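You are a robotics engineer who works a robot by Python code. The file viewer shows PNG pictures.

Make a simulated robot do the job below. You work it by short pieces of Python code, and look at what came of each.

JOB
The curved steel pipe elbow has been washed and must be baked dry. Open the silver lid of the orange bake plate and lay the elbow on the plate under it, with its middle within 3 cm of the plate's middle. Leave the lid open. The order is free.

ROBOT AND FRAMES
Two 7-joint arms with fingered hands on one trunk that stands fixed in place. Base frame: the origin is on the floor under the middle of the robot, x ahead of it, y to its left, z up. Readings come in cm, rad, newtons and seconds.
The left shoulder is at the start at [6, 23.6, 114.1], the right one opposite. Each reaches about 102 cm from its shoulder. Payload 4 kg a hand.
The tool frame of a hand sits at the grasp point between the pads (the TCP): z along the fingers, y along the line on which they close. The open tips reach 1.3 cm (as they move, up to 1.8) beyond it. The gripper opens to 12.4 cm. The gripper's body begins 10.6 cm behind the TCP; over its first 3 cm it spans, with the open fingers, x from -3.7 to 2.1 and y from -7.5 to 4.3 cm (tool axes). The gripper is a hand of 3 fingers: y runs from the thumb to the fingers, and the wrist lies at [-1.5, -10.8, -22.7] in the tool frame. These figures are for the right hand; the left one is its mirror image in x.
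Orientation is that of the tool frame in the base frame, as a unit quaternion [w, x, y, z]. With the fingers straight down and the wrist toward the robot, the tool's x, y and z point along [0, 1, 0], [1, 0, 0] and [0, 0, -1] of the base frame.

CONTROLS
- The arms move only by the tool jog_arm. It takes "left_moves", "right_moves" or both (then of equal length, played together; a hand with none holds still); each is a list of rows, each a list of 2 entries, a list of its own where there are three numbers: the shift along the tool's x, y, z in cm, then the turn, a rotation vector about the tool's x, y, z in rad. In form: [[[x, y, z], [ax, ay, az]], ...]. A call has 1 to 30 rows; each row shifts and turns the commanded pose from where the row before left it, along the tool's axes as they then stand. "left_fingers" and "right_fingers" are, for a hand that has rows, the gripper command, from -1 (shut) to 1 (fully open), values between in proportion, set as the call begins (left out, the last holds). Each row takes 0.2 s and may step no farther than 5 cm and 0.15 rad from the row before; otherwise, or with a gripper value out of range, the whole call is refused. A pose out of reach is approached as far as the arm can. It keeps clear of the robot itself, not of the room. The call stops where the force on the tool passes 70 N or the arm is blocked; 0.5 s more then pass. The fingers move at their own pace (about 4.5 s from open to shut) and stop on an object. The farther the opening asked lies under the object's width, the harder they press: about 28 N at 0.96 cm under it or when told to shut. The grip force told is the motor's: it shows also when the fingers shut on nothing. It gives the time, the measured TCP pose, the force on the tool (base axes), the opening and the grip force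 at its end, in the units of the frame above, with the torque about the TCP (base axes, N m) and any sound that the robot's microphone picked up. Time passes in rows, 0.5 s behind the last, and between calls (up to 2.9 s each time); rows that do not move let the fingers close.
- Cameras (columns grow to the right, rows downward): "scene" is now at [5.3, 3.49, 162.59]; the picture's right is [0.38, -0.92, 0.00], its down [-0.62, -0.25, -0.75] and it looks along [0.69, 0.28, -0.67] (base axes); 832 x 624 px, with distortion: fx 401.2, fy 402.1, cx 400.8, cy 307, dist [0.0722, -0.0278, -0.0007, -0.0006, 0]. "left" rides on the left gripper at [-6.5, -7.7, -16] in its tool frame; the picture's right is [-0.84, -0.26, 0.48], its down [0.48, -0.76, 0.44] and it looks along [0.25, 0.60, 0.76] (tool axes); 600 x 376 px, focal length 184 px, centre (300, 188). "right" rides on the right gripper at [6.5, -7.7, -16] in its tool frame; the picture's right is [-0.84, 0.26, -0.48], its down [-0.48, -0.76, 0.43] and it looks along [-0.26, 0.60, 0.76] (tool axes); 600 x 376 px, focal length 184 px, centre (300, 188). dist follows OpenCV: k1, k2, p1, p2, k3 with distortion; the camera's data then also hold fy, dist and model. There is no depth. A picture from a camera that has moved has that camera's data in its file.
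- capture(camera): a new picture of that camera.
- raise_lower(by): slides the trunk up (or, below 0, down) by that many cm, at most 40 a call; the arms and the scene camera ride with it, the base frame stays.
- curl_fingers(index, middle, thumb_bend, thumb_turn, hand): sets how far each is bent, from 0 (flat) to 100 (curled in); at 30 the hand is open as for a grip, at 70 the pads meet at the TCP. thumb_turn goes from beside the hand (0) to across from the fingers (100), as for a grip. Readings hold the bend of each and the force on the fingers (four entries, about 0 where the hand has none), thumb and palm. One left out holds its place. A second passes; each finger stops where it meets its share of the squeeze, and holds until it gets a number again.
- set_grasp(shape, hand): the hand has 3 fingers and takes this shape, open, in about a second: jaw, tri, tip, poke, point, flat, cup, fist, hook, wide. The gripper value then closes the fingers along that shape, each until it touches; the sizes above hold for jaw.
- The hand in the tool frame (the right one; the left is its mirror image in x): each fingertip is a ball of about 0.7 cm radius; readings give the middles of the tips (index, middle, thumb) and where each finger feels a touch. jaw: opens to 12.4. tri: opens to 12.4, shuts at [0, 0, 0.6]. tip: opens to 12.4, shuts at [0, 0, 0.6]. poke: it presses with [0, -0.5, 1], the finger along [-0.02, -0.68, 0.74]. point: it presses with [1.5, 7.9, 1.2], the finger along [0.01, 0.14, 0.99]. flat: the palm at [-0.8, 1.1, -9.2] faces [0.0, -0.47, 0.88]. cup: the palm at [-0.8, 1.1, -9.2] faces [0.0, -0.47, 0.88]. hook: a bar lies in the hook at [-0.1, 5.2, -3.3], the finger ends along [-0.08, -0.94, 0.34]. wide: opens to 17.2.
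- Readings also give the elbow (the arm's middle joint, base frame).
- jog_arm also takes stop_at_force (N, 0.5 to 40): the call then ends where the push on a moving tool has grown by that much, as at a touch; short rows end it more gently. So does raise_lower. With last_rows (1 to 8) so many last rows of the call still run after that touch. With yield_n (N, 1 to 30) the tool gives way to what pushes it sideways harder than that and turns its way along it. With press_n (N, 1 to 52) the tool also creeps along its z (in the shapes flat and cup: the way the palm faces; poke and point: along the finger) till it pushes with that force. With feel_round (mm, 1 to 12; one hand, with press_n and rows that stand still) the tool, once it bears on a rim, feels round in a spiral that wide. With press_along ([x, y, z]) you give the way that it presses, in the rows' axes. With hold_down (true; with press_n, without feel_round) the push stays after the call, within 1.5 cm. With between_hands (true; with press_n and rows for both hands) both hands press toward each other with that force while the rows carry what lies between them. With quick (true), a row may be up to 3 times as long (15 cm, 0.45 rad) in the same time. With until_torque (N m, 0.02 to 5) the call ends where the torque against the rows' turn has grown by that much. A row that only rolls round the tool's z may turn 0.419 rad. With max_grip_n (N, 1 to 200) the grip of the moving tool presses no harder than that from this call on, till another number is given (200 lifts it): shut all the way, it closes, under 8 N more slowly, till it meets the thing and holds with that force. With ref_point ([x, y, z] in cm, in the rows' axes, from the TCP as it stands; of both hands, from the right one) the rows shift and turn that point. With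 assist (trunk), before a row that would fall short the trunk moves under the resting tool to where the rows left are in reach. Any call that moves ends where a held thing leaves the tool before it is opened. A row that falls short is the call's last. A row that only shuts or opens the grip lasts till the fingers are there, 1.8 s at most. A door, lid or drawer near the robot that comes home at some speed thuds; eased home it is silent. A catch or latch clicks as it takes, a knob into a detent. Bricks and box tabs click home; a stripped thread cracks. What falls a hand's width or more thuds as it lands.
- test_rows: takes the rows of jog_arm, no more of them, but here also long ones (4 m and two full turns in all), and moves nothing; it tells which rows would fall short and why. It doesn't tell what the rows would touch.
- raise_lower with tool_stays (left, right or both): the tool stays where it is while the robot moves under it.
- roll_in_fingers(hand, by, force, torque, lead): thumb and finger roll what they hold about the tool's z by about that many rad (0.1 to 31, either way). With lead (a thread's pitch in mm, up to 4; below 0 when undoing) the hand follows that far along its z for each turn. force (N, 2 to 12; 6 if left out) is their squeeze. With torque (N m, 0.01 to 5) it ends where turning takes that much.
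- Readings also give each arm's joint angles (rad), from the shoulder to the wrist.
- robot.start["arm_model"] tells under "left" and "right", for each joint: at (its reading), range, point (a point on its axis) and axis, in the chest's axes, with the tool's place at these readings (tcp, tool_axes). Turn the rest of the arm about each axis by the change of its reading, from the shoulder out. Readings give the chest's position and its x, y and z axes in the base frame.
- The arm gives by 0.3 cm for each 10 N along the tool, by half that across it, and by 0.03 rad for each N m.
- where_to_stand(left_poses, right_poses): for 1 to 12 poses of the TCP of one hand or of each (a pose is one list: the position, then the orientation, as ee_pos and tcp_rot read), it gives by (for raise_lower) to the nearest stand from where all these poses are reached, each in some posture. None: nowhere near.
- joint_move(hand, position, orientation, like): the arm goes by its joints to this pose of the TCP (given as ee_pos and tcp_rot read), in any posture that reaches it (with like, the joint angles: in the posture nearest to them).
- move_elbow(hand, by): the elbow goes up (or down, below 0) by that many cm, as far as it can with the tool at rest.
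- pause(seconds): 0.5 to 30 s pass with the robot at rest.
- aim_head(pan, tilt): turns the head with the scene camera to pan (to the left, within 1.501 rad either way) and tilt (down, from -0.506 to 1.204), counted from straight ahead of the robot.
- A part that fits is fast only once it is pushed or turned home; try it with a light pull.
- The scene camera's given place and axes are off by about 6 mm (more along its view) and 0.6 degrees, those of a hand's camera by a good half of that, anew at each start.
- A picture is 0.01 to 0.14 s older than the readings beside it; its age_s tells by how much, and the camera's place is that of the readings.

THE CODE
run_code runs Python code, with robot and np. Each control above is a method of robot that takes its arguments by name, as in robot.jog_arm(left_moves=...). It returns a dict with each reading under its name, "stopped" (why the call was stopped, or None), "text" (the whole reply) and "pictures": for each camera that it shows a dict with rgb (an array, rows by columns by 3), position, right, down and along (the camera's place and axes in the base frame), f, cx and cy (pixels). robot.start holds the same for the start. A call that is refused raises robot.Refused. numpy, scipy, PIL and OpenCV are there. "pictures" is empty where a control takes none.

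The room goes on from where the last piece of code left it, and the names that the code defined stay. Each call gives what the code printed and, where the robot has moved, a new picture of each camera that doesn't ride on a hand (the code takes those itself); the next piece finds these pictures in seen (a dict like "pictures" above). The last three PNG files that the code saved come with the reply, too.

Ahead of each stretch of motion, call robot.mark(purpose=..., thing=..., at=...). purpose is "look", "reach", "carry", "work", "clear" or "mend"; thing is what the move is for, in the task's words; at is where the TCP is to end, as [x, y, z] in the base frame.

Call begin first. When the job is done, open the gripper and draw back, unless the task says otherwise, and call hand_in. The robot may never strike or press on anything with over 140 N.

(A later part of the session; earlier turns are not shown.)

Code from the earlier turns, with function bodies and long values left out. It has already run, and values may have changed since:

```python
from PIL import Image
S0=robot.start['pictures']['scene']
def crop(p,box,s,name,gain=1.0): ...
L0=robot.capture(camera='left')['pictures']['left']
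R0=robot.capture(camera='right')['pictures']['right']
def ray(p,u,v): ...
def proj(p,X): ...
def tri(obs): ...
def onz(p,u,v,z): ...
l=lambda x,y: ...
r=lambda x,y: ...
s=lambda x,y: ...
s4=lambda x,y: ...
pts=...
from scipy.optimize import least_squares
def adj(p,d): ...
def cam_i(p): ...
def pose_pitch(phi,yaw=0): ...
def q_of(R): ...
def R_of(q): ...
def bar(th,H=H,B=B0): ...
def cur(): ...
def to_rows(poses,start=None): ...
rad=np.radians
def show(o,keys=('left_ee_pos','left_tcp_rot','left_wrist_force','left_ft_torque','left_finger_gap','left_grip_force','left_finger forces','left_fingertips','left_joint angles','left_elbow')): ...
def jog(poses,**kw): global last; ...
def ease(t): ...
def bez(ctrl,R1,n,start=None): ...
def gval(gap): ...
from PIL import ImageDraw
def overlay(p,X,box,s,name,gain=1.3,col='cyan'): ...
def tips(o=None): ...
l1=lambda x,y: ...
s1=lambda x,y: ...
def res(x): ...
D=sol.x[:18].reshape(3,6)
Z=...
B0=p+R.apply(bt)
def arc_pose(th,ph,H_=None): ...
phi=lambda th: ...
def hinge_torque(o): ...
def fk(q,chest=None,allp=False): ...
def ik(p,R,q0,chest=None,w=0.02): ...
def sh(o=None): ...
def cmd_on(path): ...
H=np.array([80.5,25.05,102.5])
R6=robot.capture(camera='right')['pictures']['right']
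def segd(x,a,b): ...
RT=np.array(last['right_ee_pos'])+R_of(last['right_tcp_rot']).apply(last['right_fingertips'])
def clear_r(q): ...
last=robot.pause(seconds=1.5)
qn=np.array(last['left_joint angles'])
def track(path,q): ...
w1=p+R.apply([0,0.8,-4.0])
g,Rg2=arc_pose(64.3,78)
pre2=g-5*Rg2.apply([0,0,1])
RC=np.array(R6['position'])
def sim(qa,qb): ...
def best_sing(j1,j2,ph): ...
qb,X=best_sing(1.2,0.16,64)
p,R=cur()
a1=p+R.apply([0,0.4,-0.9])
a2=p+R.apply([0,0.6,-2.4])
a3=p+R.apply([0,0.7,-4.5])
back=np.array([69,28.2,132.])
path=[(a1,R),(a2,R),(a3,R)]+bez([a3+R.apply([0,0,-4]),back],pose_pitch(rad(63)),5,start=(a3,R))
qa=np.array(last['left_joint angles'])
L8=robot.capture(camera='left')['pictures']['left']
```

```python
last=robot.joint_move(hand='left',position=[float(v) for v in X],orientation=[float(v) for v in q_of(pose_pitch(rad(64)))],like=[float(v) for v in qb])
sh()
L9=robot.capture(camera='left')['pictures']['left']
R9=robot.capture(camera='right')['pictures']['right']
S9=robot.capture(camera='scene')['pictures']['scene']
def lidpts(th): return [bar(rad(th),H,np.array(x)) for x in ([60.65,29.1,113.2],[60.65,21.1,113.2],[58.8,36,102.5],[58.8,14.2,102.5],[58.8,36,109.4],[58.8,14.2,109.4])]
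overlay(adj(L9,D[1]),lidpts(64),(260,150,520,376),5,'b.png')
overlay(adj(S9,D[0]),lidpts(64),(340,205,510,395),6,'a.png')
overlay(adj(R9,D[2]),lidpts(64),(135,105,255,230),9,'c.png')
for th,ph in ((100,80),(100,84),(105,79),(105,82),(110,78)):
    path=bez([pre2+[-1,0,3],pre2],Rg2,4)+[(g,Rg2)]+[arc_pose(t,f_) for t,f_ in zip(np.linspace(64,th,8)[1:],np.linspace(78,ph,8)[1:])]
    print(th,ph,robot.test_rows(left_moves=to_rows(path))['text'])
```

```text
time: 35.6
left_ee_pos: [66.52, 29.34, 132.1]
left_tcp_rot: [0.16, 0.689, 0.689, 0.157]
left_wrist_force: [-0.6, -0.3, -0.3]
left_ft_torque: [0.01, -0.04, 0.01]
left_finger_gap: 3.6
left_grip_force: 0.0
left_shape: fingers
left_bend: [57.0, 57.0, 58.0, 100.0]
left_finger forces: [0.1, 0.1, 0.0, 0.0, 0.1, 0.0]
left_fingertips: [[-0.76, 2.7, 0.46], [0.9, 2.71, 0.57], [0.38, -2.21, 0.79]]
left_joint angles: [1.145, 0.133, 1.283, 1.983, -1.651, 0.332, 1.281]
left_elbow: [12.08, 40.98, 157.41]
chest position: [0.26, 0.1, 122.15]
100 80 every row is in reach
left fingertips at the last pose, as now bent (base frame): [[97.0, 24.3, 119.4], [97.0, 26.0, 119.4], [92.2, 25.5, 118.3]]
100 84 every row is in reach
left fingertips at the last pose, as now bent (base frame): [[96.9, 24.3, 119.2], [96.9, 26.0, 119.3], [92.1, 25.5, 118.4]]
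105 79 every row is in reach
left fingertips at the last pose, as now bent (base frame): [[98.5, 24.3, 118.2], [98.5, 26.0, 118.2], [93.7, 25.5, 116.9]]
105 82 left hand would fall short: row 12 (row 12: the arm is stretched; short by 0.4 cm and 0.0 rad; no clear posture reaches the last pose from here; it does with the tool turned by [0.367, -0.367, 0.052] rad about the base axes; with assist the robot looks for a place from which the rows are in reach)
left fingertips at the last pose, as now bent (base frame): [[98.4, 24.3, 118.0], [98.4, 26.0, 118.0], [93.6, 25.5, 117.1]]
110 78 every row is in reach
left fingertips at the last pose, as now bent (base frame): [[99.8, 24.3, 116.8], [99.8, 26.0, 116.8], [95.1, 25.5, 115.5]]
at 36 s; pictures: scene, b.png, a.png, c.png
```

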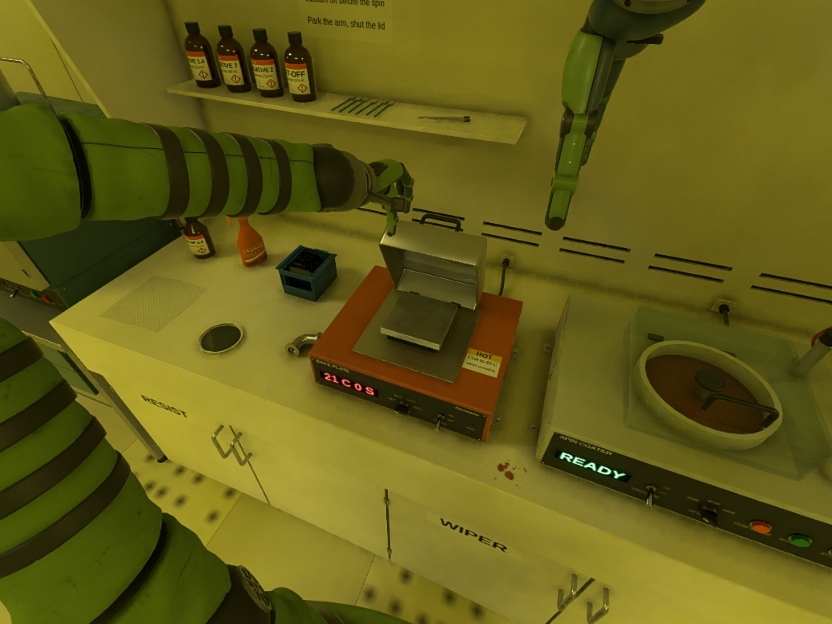

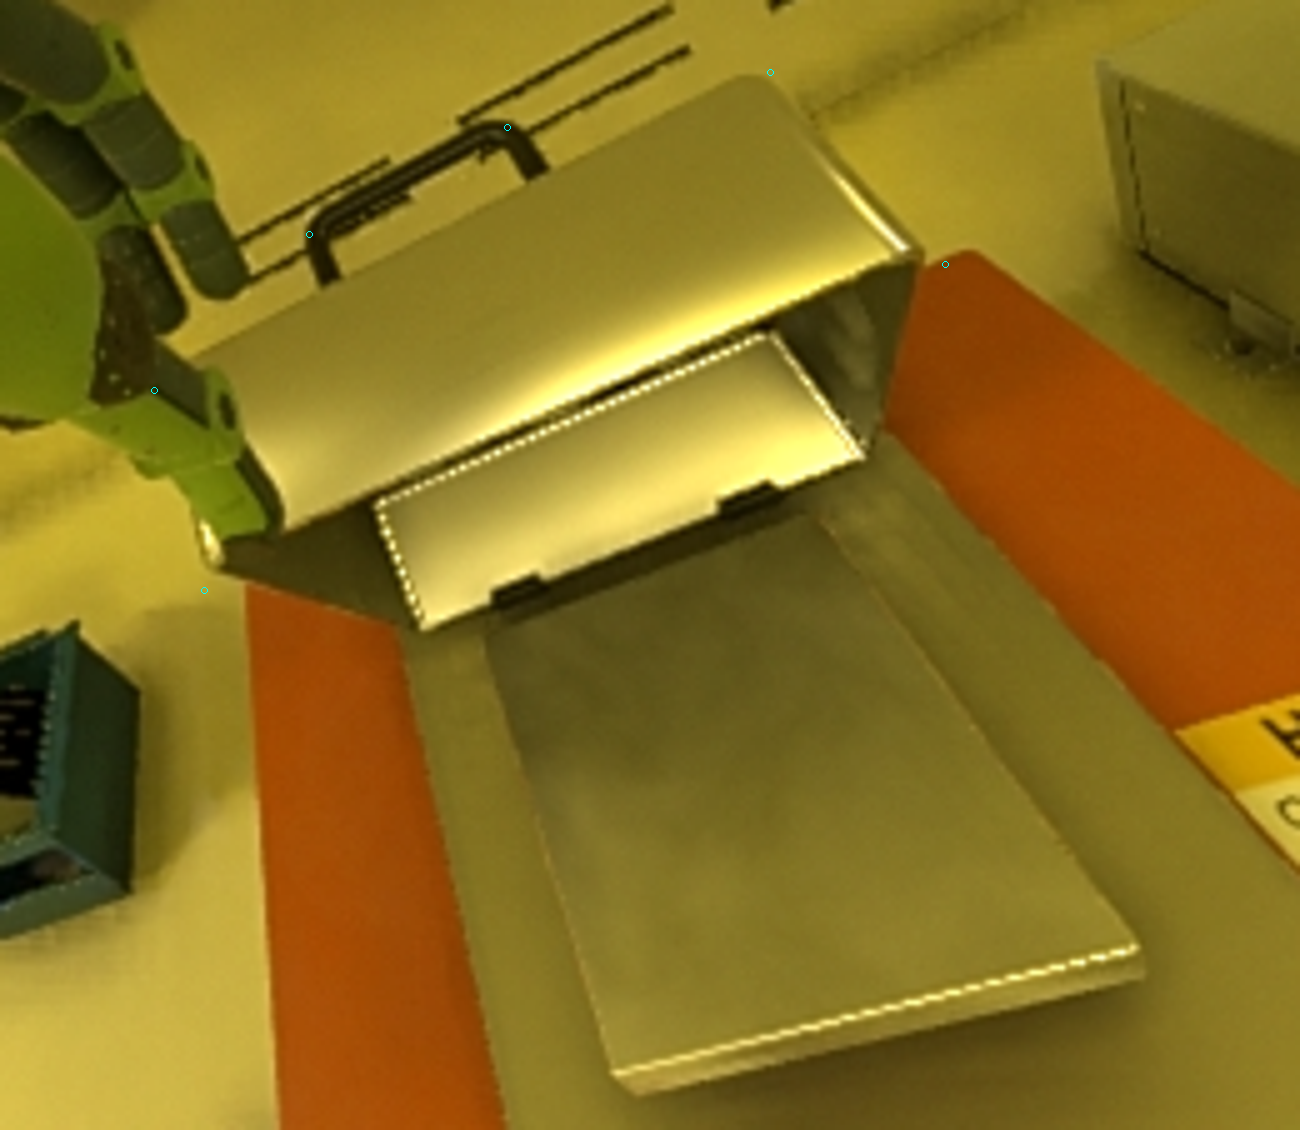

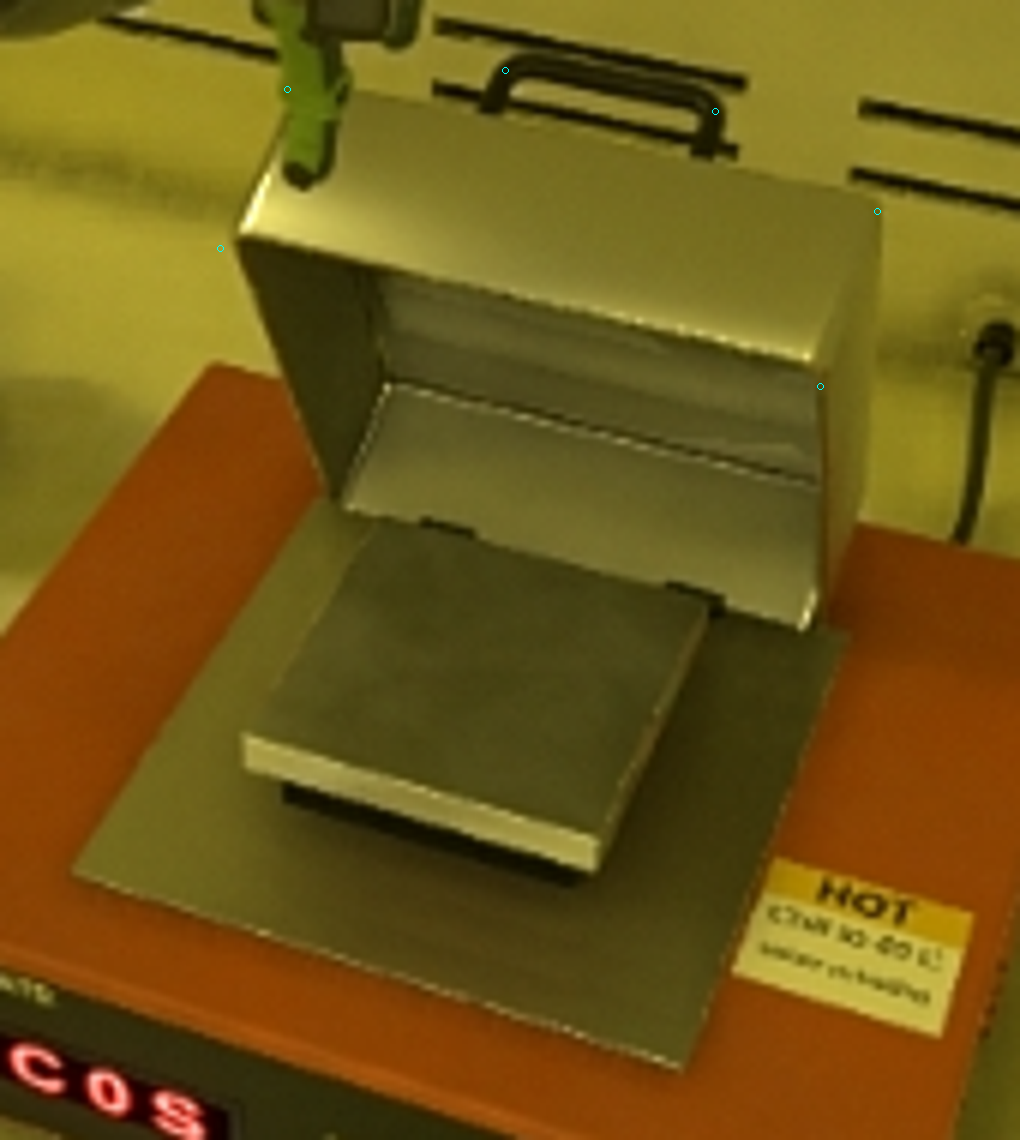

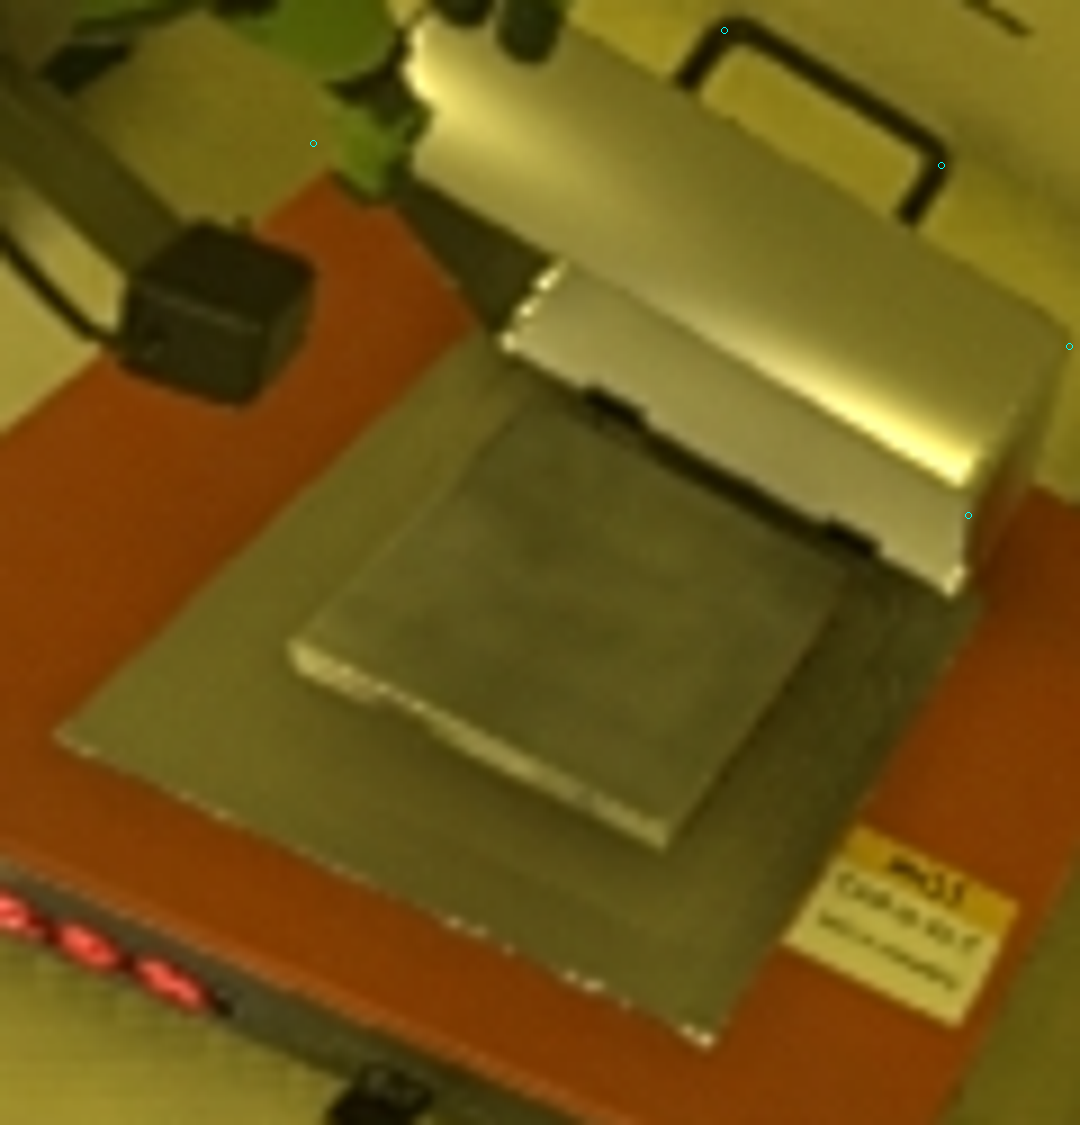

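```python
A=lambda p,i:adj(p,D[i])
l9=lambda x,y:(A(L9,1),260+x/5,150+y/5)
s9=lambda x,y:(A(S9,0),340+x/6,205+y/6)
r9=lambda x,y:(A(R9,2),135+x/9,105+y/9)
q9={'hinge L':[l9(518,590),s9(448,529),r9(613,408)],'hinge R':[l9(747,498),s9(696,598),r9(850,537)],
'hp FL':[l9(611,1076),s9(243,733),r9(288,643)],'hp FR':[l9(1140,944),s9(602,839),r9(672,829)],
'hp BL':[l9(483,632),s9(375,526),r9(537,392)],'hp BR':[l9(817,514),s9(710,603),r9(850,567)],
'h L':[l9(308,229),s9(510,55),r9(730,20)],'h R':[l9(508,119),s9(720,99),r9(948,155)],
'rim L':[l9(213,567),s9(240,236)],'rim R':[l9(918,256),s9(813,365),r9(966,490)]}
Q={}
for k,o in q9.items():
    Q[k],e=tri(o);print(k,Q[k],e)
PC=np.mean([Q[k] for k in Q if k.startswith('hp')],0);print(PC)
print(bar(rad(64),H,B0),bar(rad(65),H,B0),bar(rad(66),H,B0))
```

```text
hinge L [ 80.01  30.42 103.69] [array([0.1, 0. ]), array([-0.3, -0.1]), array([ 0.2, -0. ])]
hinge R [ 80.78  19.66 102.68] [array([ 0.1, -0.1]), array([-0.6,  0. ]), array([0.3, 0. ])]
hp FL [ 62.67  32.08 106.89] [array([0. , 0.2]), array([-0.4, -0.1]), array([0.4, 0. ])]
hp FR [ 62.84  18.18 106.62] [array([-0. , -0.2]), array([-0.4, -0.1]), array([0.2, 0.1])]
hp BL [ 78.06  32.65 104.71] [array([-1.2,  0.5]), array([ 1. , -0.1]), array([0.1, 0.3])]
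hp BR [ 76.7   18.25 106.38] [array([-1. , -0.8]), array([-0.6, -0.3]), array([0.3, 0.8])]
h L [ 81.59  29.05 125.39] [array([-0.4, -0.8]), array([-0.3,  0.7]), array([0.1, 0.1])]
h R [ 81.54  21.01 125.43] [array([-0.7, -0.5]), array([-0.1,  0.3]), array([0.1, 0.2])]
rim L [ 71.12  35.28 122.62] [array([ 0., -0.]), array([-0.1, -0. ])]
rim R [ 71.36  14.62 122.45] [array([-1., -1.]), array([-0.1,  0.1]), array([-0.1,  0.4])]
[ 70.07  25.29 106.15]
[ 81.5   25.05 125.1 ] [ 81.89  25.05 125.08] [ 82.29  25.05 125.05]
at 36 s; pictures: none, as the robot has not moved
```

```python
H=np.array([80.4,25.05,102.9]);B64=np.array([81.55,25.05,125.25]);B0=bar(rad(-64),H,B64)
bt=np.array([0,0.2,-0.8])
g,Rg2=arc_pose(64,80);z2=Rg2.apply([0,0,1]);pre2=g-3.5*z2
robot.mark(purpose='reach',thing='handle of the silver lid',at=[float(v) for v in g])
path=bez([pre2-5*z2,pre2],Rg2,7)+[(g-k*z2,Rg2) for k in (2.3,1.3,0.5,0)]
jog(path,left_fingers=gval(3.0))
print(last['stopped'],cur()[0]-g,last['left_wrist_force'],last['left_finger forces'],last['left_fingertips'])
if last['stopped'] is None and np.linalg.norm(last['left_wrist_force'])<4:
    last=robot.jog_arm(left_moves=[Z],left_fingers=-1,max_grip_n=14)
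    sh()
    if 'left_touch' in last and last['left_finger forces'][4]>5:
        ps=[arc_pose(t,f_) for t,f_ in zip(np.linspace(64,100,13)[1:],np.linspace(80,84,13)[1:])]
        robot.mark(purpose='work',thing='silver lid',at=[float(v) for v in ps[-1][0]])
        last=robot.jog_arm(left_moves=to_rows(ps+[ps[-1]]*3,(g,Rg2)),stop_at_force=12)
        sh();print(hinge_torque(last),cur()[0]-ps[-1][0])
L10=robot.capture(camera='left')['pictures']['left']
R10=robot.capture(camera='right')['pictures']['right']
crop(L10,(0,0,600,376),2,'b.png',1.5)
crop(R10,(115,60,315,240),6,'c.png',1.3)
```

```text
None [-0.03 -0.07 -0.05] [-0.4, -0.5, -0.7] [0.0, 0.1, 0.2, 0.0, 0.0, 0.0] [[-0.81, 2.25, 0.47], [0.85, 2.23, 0.49], [0.0, -2.05, 0.74]]
time: 41.0
left_ee_pos: [81.41, 25.16, 124.32]
left_tcp_rot: [0.06, 0.703, 0.706, 0.063]
left_wrist_force: [-0.2, -0.2, 0.0]
left_mean force: [-0.32, -0.09, -0.15]
left_ft_torque: [0.0, -0.03, 0.04]
left_finger_gap: 0.18
left_grip_force: 13.9
left_shape: jaw
left_bend: [71.0, 71.0, 66.0, 100.0]
left_finger forces: [8.9, 4.7, 0.0, 0.0, 13.3, 0.0]
left_fingertips: [[-0.8, 0.38, 0.5], [0.93, 0.1, 0.45], [-0.01, -1.23, 0.81]]
left_touch: [[-0.91, 0.68, -0.43], [0.96, 0.62, -0.39], [-0.24, -0.12, -0.97]]
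left_joint angles: [0.506, 0.782, 1.038, 1.358, -1.503, 0.892, 0.759]
left_elbow: [33.29, 43.26, 143.38]
left joints allow a turn about the tool's z of: [1.396, -1.745]
chest position: [0.29, 0.02, 122.0]
time: 47.4
left_ee_pos: [94.07, 24.96, 119.68]
left_tcp_rot: [0.036, 0.705, 0.707, 0.037]
left_wrist_force: [-5.5, 0.2, 0.0]
left_ft_torque: [0.04, 0.0, 0.02]
left_finger_gap: 0.11
left_grip_force: 14.2
left_shape: jaw
left_bend: [71.0, 71.0, 66.0, 100.0]
left_finger forces: [11.8, 5.7, 0.0, 0.1, 18.1, 0.0]
left_fingertips: [[-0.8, 0.38, 0.5], [0.83, 0.06, 0.55], [0.14, -1.34, 0.81]]
left_touch: [[-0.92, 0.59, -0.44], [0.83, 0.45, -0.33], [-0.11, -0.21, -0.91]]
left_joint angles: [0.08, 1.241, 1.023, 0.314, -1.414, 1.037, 0.145]
left_elbow: [44.32, 27.01, 132.46]
left joints allow a turn about the tool's z of: [0.0, -0.349]
chest position: [0.27, 0.13, 122.13]
stopped in row 13 (left hand): the force on the tool changed by as much as was asked; the commanded pose now lies on the row's line, as far along as the tool got
(np.float64(-0.9229), np.float64(-3.474606889908876)) [-0.28 -0.09  0.19]
at 47 s; pictures: scene, b.png, c.png
```

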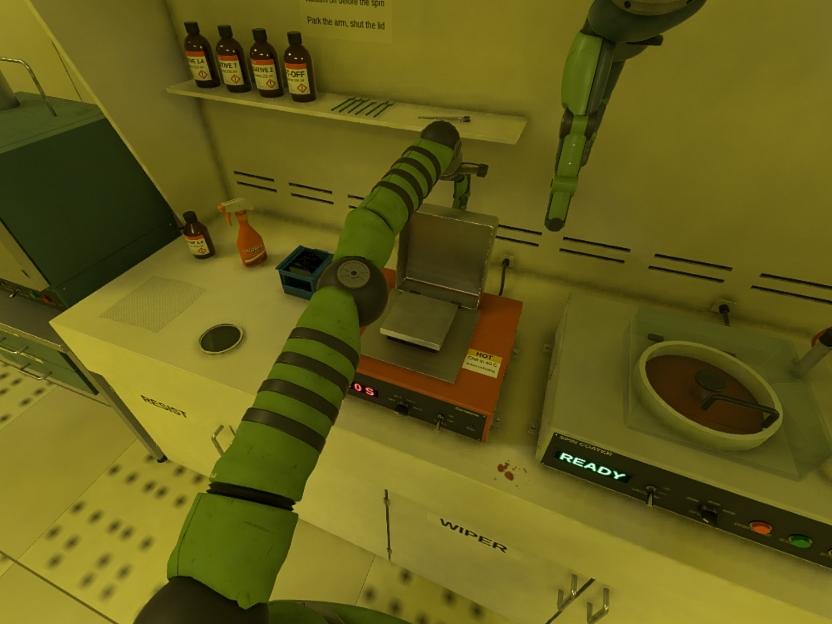

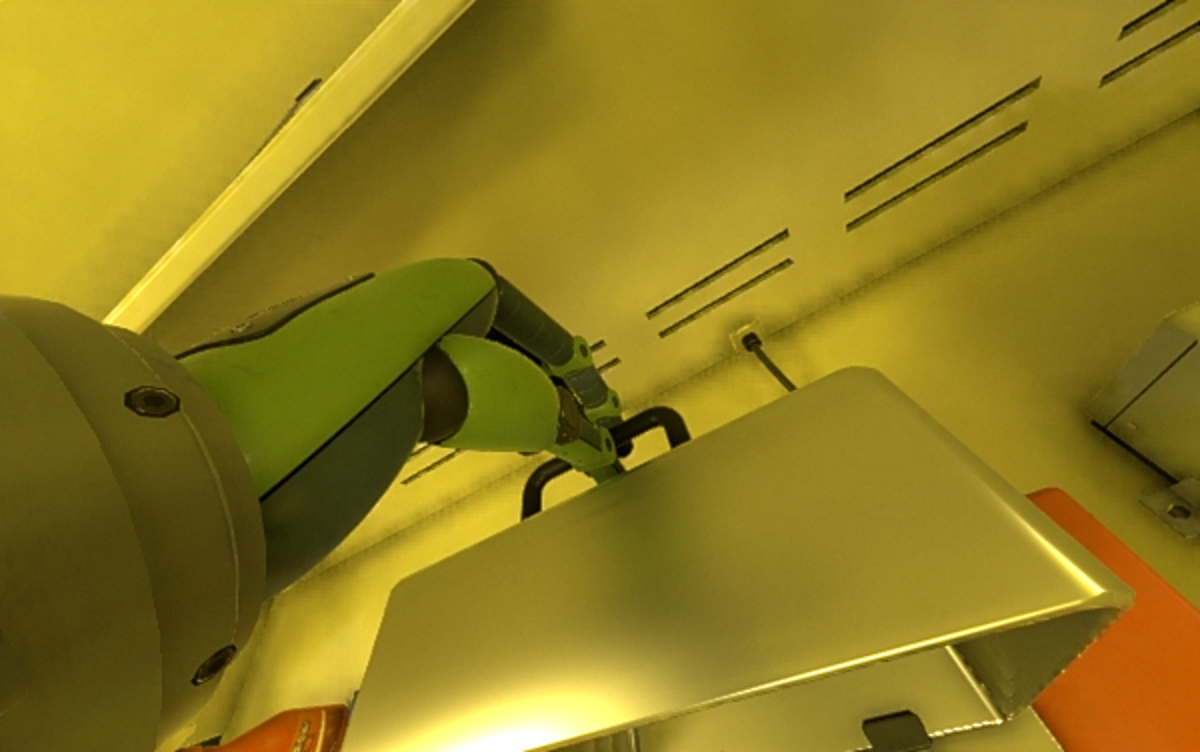

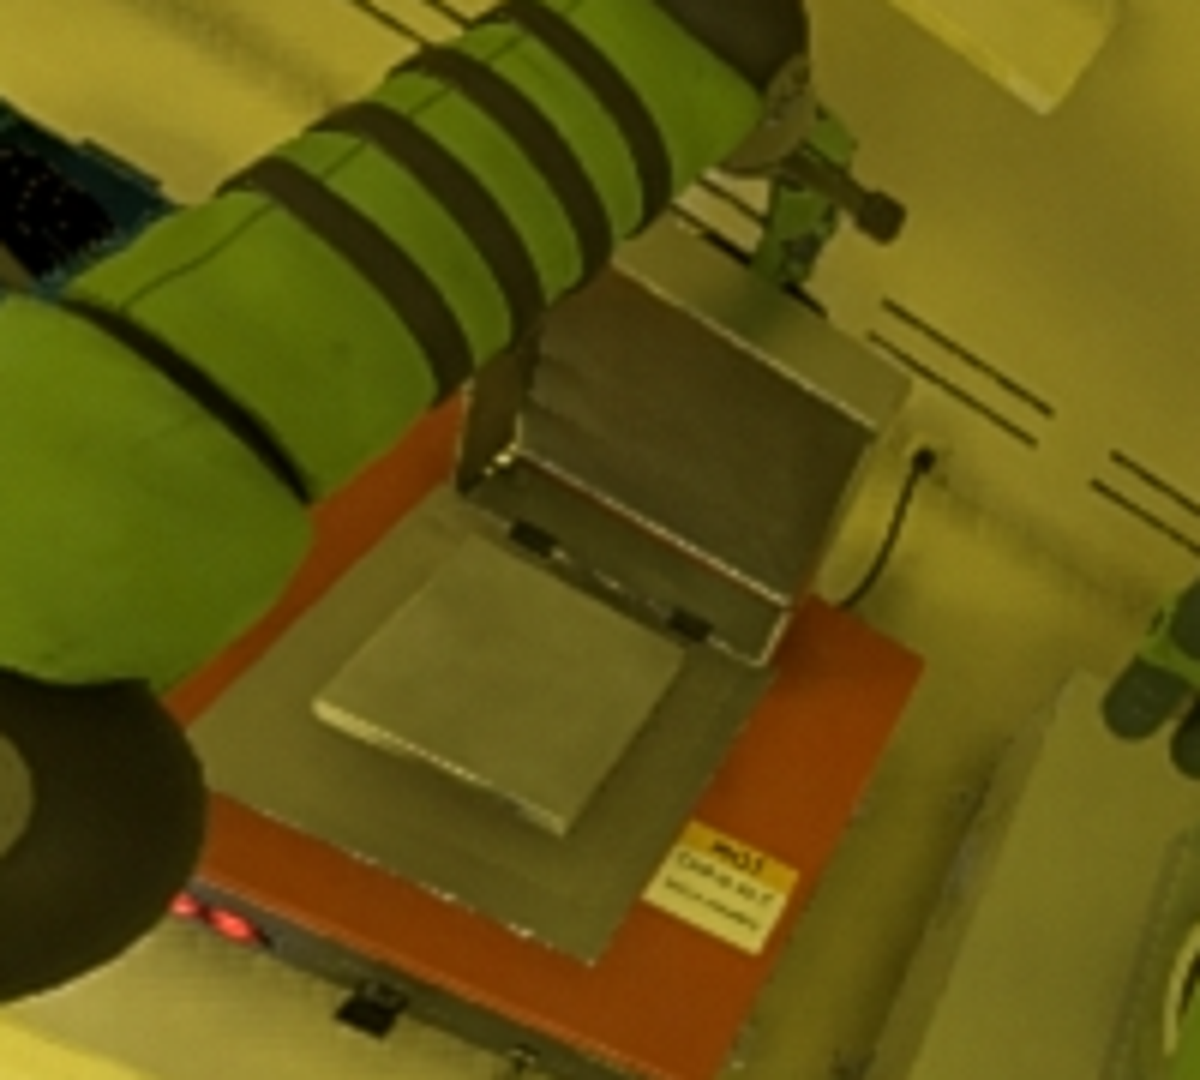

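```python
cmd=cmd_on(ps)
def tile(items,s,name,gain=1.4,X=None):
    ims=[]
    for p,(x0,y0),w in items:
        im=Image.fromarray(np.clip(p['rgb'][y0:y0+w,x0:x0+w]*gain,0,255).astype(np.uint8)).resize((s,s),Image.BICUBIC)
        if X is not None:
            d=ImageDraw.Draw(im)
            for u,v in proj(p,X):
                x,y=(u-x0)*s/w,(v-y0)*s/w;d.ellipse([x-1.5,y-1.5,x+1.5,y+1.5],fill='cyan')
        ims.append(np.array(im))
    Image.fromarray(np.hstack(ims)).save(name)
IT=[(A(S0,0),(274,300),50),(A(L0,1),(305,220),40),(A(R0,2),(70,128),50)]
tile(IT,500,'a.png')
print(tri([(A(p,cam_i(p)),u,v) for p,u,v in pts['elbow near']]))
print('cassette',onz(A(S0,0),312,280,90.6),onz(A(S0,0),279,272,90.6),onz(A(S0,0),334,256,90.6))
```

```text
(array([60.19, 56.98, 91.45]), [array([ 0.2, -0.1]), array([ 0.2, -0.2]), array([-0.6,  0.2])])
cassette [80.15 61.66 90.6 ] [79.79 72.47 90.6 ] [92.96 61.66 90.6 ]
at 47 s; pictures: a.png
```

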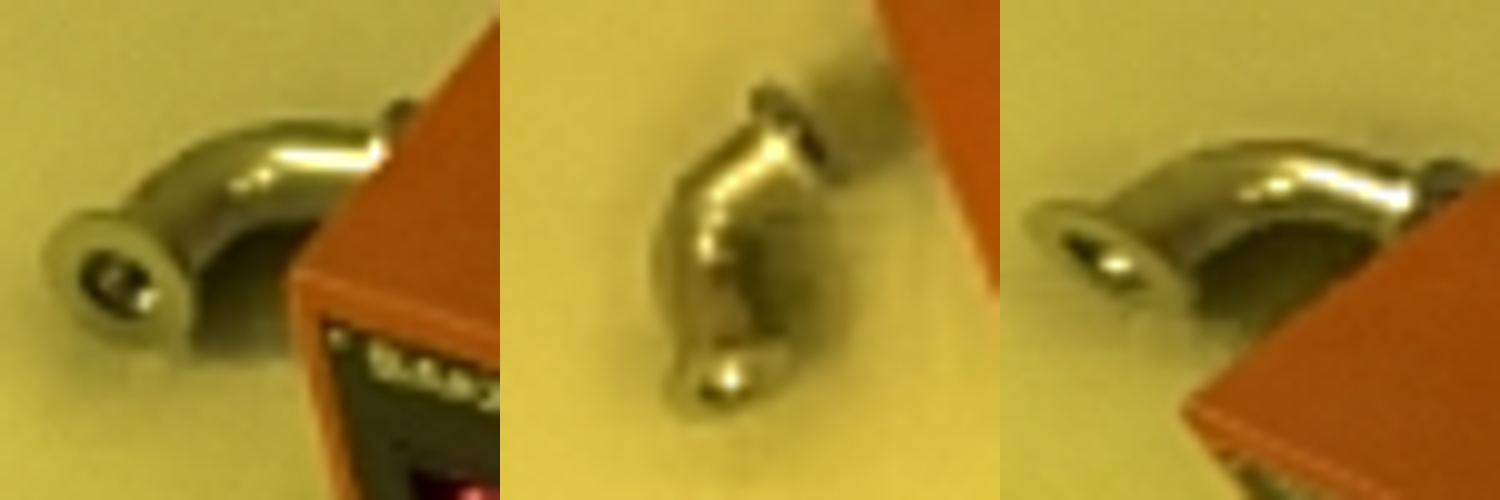

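```python
Re=pose_pitch(rad(90),rad(50));E0=np.array([64.5,55.8,91.7]);preE=E0+[0,0,9]
p,R=cur()
out=[(p+R.apply([0,0,-0.1]),R),(p+R.apply([0,0,-0.2]),R),(p+R.apply([0,0,-0.9]),pose_pitch(rad(83))),(p+R.apply([0,0,-2.3]),pose_pitch(rad(81.5))),(p+R.apply([0,0.3,-4.2]),pose_pitch(rad(79))),(p+R.apply([0,0.3,-6.6]),pose_pitch(rad(76)))]
go=bez([out[-1][0]+[-3,1,6],[66,54,132],preE+[0,0,22],preE],Re,17,start=out[-1])
t=robot.test_rows(left_moves=to_rows(out+go+[(E0,Re)],cmd))['text'];print(t)
print(np.array([x for x,_ in out+go]))
t2=robot.test_rows(left_moves=to_rows(out+go+[(E0,Re),(E0+[0,0,20],Re),(np.array([70,25,113]),pose_pitch(rad(90),rad(20))),(np.array([70,25,108]),pose_pitch(rad(90),rad(20)))],cmd))['text'];print(t2)
if t.startswith('every'):
    robot.mark(purpose='clear',thing='handle of the silver lid',at=[float(v) for v in out[-1][0]])
    last=robot.jog_arm(left_moves=to_rows(out,cmd),left_fingers=gval(2.0))
    print(last['stopped'],cur()[0]-out[-1][0],last['left_wrist_force'])
    if last['stopped'] is None and np.linalg.norm(cur()[0]-out[-1][0])<1:
        robot.mark(purpose='reach',thing='steel pipe elbow',at=[float(v) for v in E0])
        last=robot.jog_arm(left_moves=to_rows(go,out[-1]),left_fingers=gval(5.5))
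    sh()
    L11=robot.capture(camera='left')['pictures']['left']
    R11=robot.capture(camera='right')['pictures']['right']
    crop(L11,(0,0,600,376),2,'b.png',1.3)
    crop(R11,(65,60,315,240),5,'c.png',1.3)
```

```text
every row is in reach
left fingertips at the last pose, as now bent (base frame): [[65.2, 55.6, 91.1], [63.7, 56.5, 91.1], [63.4, 54.9, 90.8]]
[[ 94.06  24.96 119.78]
 [ 94.05  24.96 119.88]
 [ 93.98  24.96 120.58]
 [ 93.83  24.96 121.97]
 [ 93.94  24.95 123.89]
 [ 93.69  24.95 126.28]
 [ 92.39  25.85 127.69]
 [ 90.51  27.57 128.66]
 [ 88.26  29.79 129.32]
 [ 85.74  32.4  129.7 ]
 [ 83.    35.3  129.79]
 [ 80.1   38.41 129.56]
 [ 77.12  41.66 128.93]
 [ 74.15  44.94 127.8 ]
 [ 71.31  48.1  126.03]
 [ 68.81  50.91 123.46]
 [ 66.88  53.08 120.11]
 [ 65.65  54.48 116.29]
 [ 64.98  55.24 112.43]
 [ 64.67  55.6  108.81]
 [ 64.55  55.74 105.59]
 [ 64.51  55.79 102.86]
 [ 64.5   55.8  100.7 ]]
every row is in reach
left fingertips at the last pose, as now bent (base frame): [[70.5, 24.4, 107.3], [69.7, 25.9, 107.3], [68.6, 24.7, 107.0]]
None [-0.21  0.11 -0.17] [-0.5, 0.2, 0.2]
time: 54.0
left_ee_pos: [64.29, 55.82, 100.68]
left_tcp_rot: [-0.001, 0.34, 0.94, -0.002]
left_wrist_force: [0.2, -0.4, 0.2]
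left_ft_torque: [-0.01, -0.03, -0.02]
left_finger_gap: 5.5
left_grip_force: 0.0
left_shape: jaw
left_bend: [52.0, 53.0, 52.0, 100.0]
left_finger forces: [0.0, 0.0, 0.0, 0.1, 0.0, 0.0]
left_fingertips: [[-0.86, 3.52, 0.48], [0.94, 3.38, 0.5], [-0.03, -3.62, 0.69]]
left_joint angles: [0.885, 0.649, 0.632, 1.73, -1.738, 0.798, 1.637]
left_elbow: [24.41, 51.56, 143.37]
left joints allow a turn about the tool's z of: [2.967, -2.443]
chest position: [0.27, 0.13, 122.05]
at 54 s; pictures: scene, b.png, c.png
```

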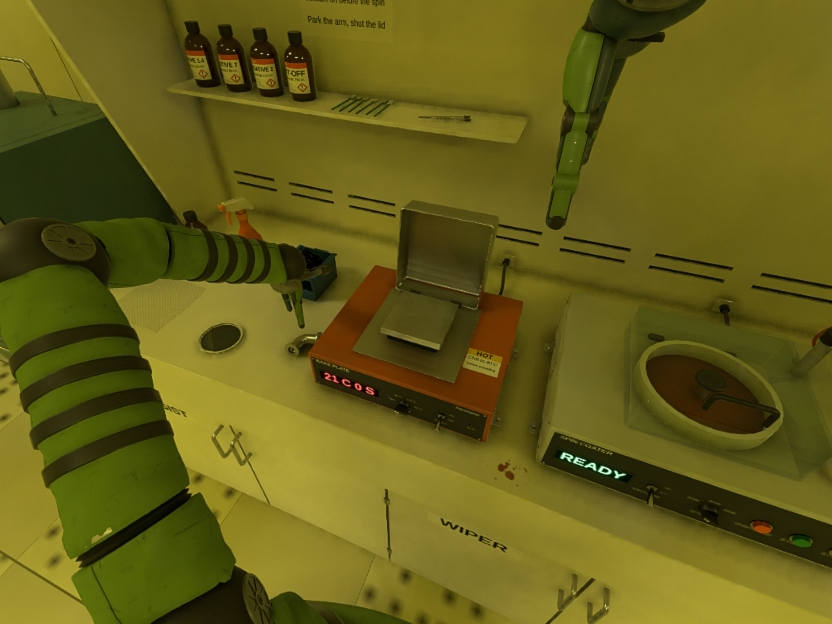

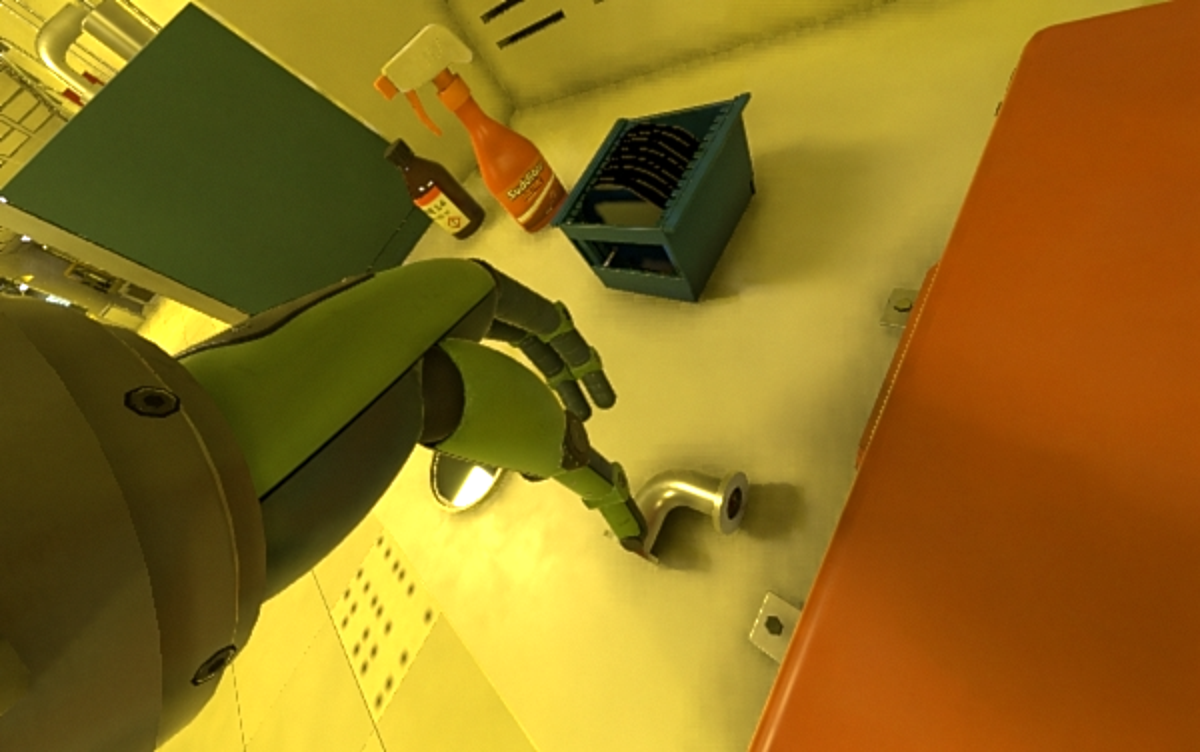

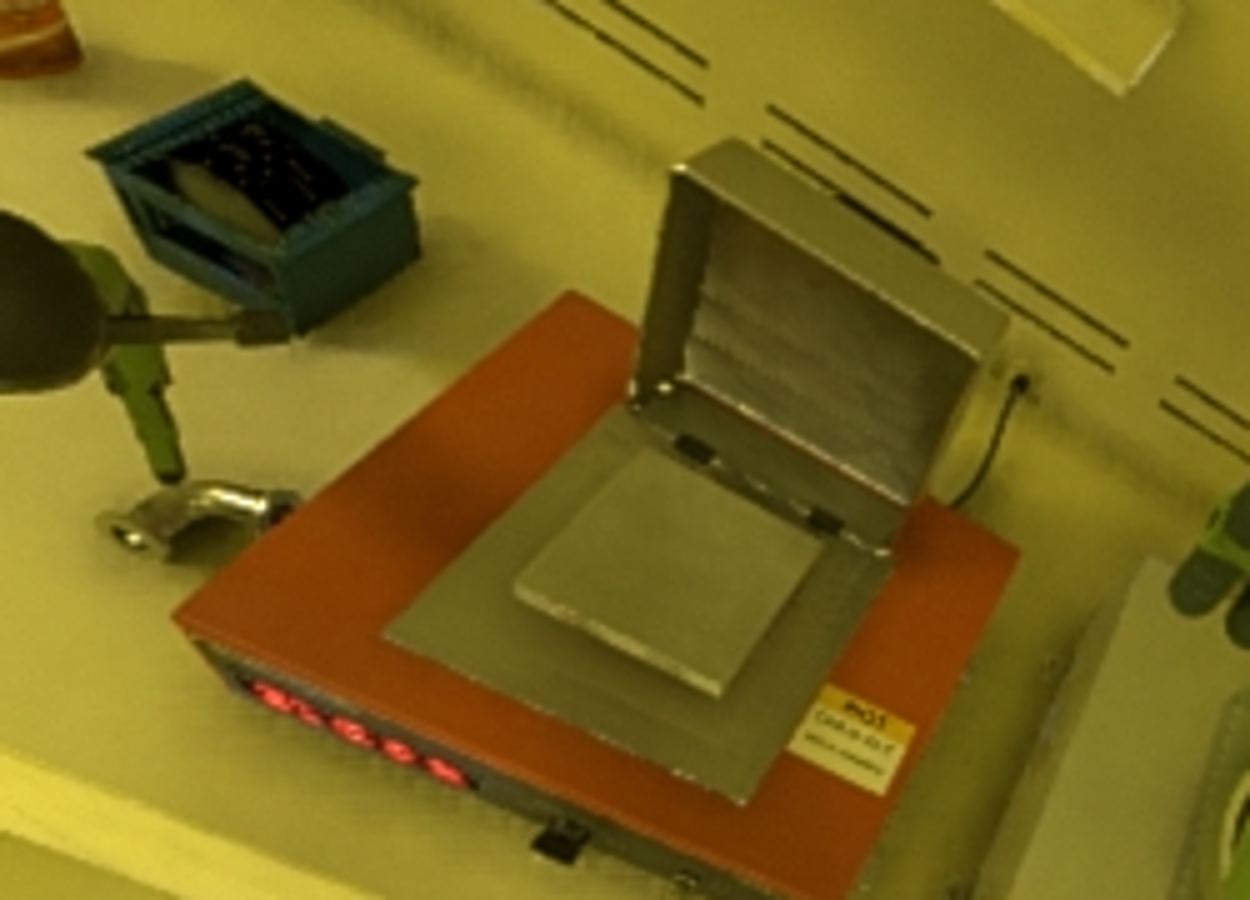

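```python
def elbow_model(c,yaw,leg=5.9,Rb=3.8,rf=2.0,drop=0.0):
    # c: corner where the leg axes meet; legs run along -u and -v
    u=np.array([np.cos(yaw),np.sin(yaw),0]);v=np.array([-np.sin(yaw),np.cos(yaw),0]);c=np.array(c,float);z=np.array([0,0,1.])
    cl=[c-leg*u]+[c-Rb*u-Rb*v+Rb*(np.sin(a)*u+np.cos(a)*v) for a in np.linspace(0,np.pi/2,7)]+[c-leg*v]
    fl=[c-leg*u+rf*(np.cos(a)*v+np.sin(a)*z) for a in np.linspace(0,6.28,17)]+[c-leg*v+rf*(np.cos(a)*u+np.sin(a)*z) for a in np.linspace(0,6.28,17)]
    return np.array(cl),np.array(fl)
cl,fl=elbow_model([65.95,57.6,91.8],rad(7))
print(cl)
tile([(A(L11,1),(295,210),90)],1000,'b.png',1.3,np.vstack([cl,fl]))
tile(IT,500,'a.png',1.4,np.vstack([cl,fl]))
print('cassette foot',tri([(A(L11,1),696/2,302/2),(A(R0,2),65+330/6,90+135/6),(A(S0,0),260+206/4,220+240/4)]))
```

```text
[[60.09 56.88 91.8 ]
 [62.18 57.14 91.8 ]
 [63.17 57.13 91.8 ]
 [64.13 56.86 91.8 ]
 [64.98 56.36 91.8 ]
 [65.68 55.65 91.8 ]
 [66.16 54.79 91.8 ]
 [66.41 53.83 91.8 ]
 [66.67 51.74 91.8 ]]
cassette foot (array([80.  , 61.5 , 90.71]), [array([-0.5, -1.1]), array([-0.5,  0.3]), array([0.6, 0.2])])
at 54 s; pictures: b.png, a.png
```

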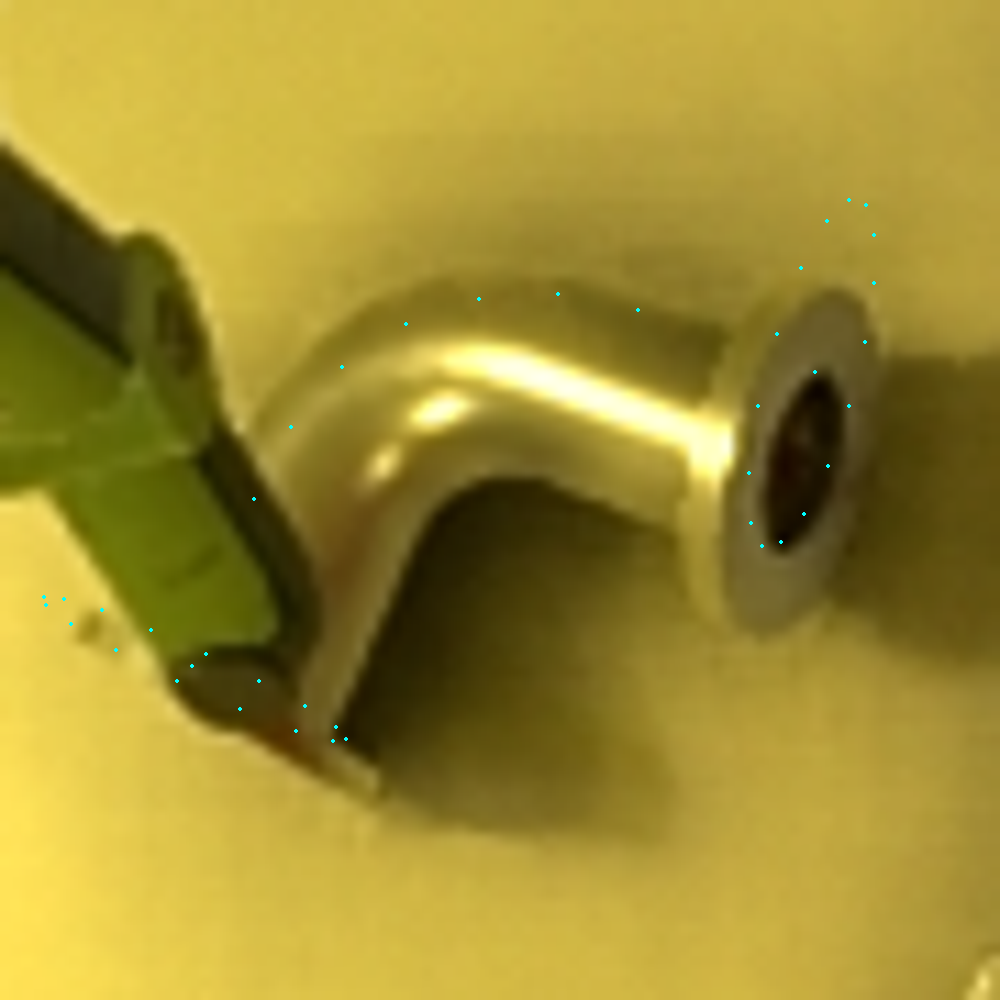

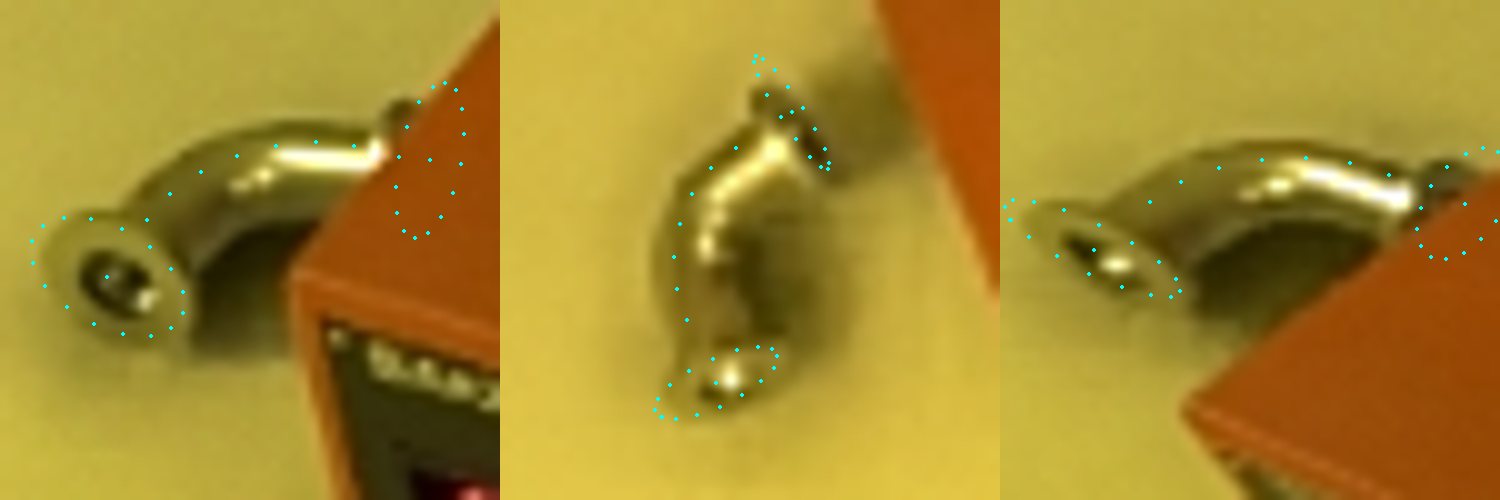

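```python
l11=lambda x,y:(A(L11,1),295+x*.09,210+y*.09)
es=lambda x,y:(IT[0][0],274+x/10,300+y/10)
el=lambda x,y:(IT[1][0],305+(x-500)/12.5,220+y/12.5)
er=lambda x,y:(IT[2][0],70+(x-1000)/10,128+y/10)
Fn=tri([l11(228,716),es(116,283),el(724,384),er(1108,256)]);Ff=tri([l11(803,462),el(803,133)])
Em=tri([l11(430,400),es(255,180),el(692,225),er(1250,183)])
print(Fn,Ff,Em,sep='\n')
for z in (91.5,92,92.5):print(z,onz(*l11(228,716),z),onz(*es(116,283),z),onz(*l11(803,462),z),onz(*el(803,133),z),onz(*l11(430,400),z))
cl,fl=elbow_model([65.15,57.0,92.2],rad(5),leg=5.6,Rb=3.3)
print(cl)
tile([(A(L11,1),(295,210),90)],1000,'b.png',1.3,np.vstack([cl,fl]))
tile(IT,500,'a.png',1.4,np.vstack([cl,fl]))
```

```text
(array([59.93, 56.41, 91.95]), [array([-1.6, -1.4]), array([ 0.3, -0.1]), array([ 0.5, -0.2]), array([-0.4,  0.3])])
(array([65.68, 51.42, 92.37]), [array([-0.7, -0.3]), array([ 0.2, -0.1])])
(array([64.38, 55.74, 91.88]), [array([-0.6, -0.9]), array([-1.1, -0.5]), array([0.8, 0.7]), array([ 1.5, -0.3])])
91.5 [59.82 56.31 91.5 ] [60.23 56.81 91.5 ] [65.73 51.55 91.5 ] [66.04 51.73 91.5 ] [64.31 55.77 91.5 ]
92 [59.91 56.1  92.  ] [59.84 56.43 92.  ] [65.7  51.42 92.  ] [65.83 51.61 92.  ] [64.31 55.56 92.  ]
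92.5 [60.   55.88 92.5 ] [59.46 56.06 92.5 ] [65.67 51.3  92.5 ] [65.63 51.48 92.5 ] [64.31 55.36 92.5 ]
[[59.57 56.51 92.2 ]
 [61.86 56.71 92.2 ]
 [62.72 56.67 92.2 ]
 [63.54 56.42 92.2 ]
 [64.27 55.95 92.2 ]
 [64.85 55.32 92.2 ]
 [65.25 54.55 92.2 ]
 [65.44 53.71 92.2 ]
 [65.64 51.42 92.2 ]]
at 54 s; pictures: b.png, a.png
```

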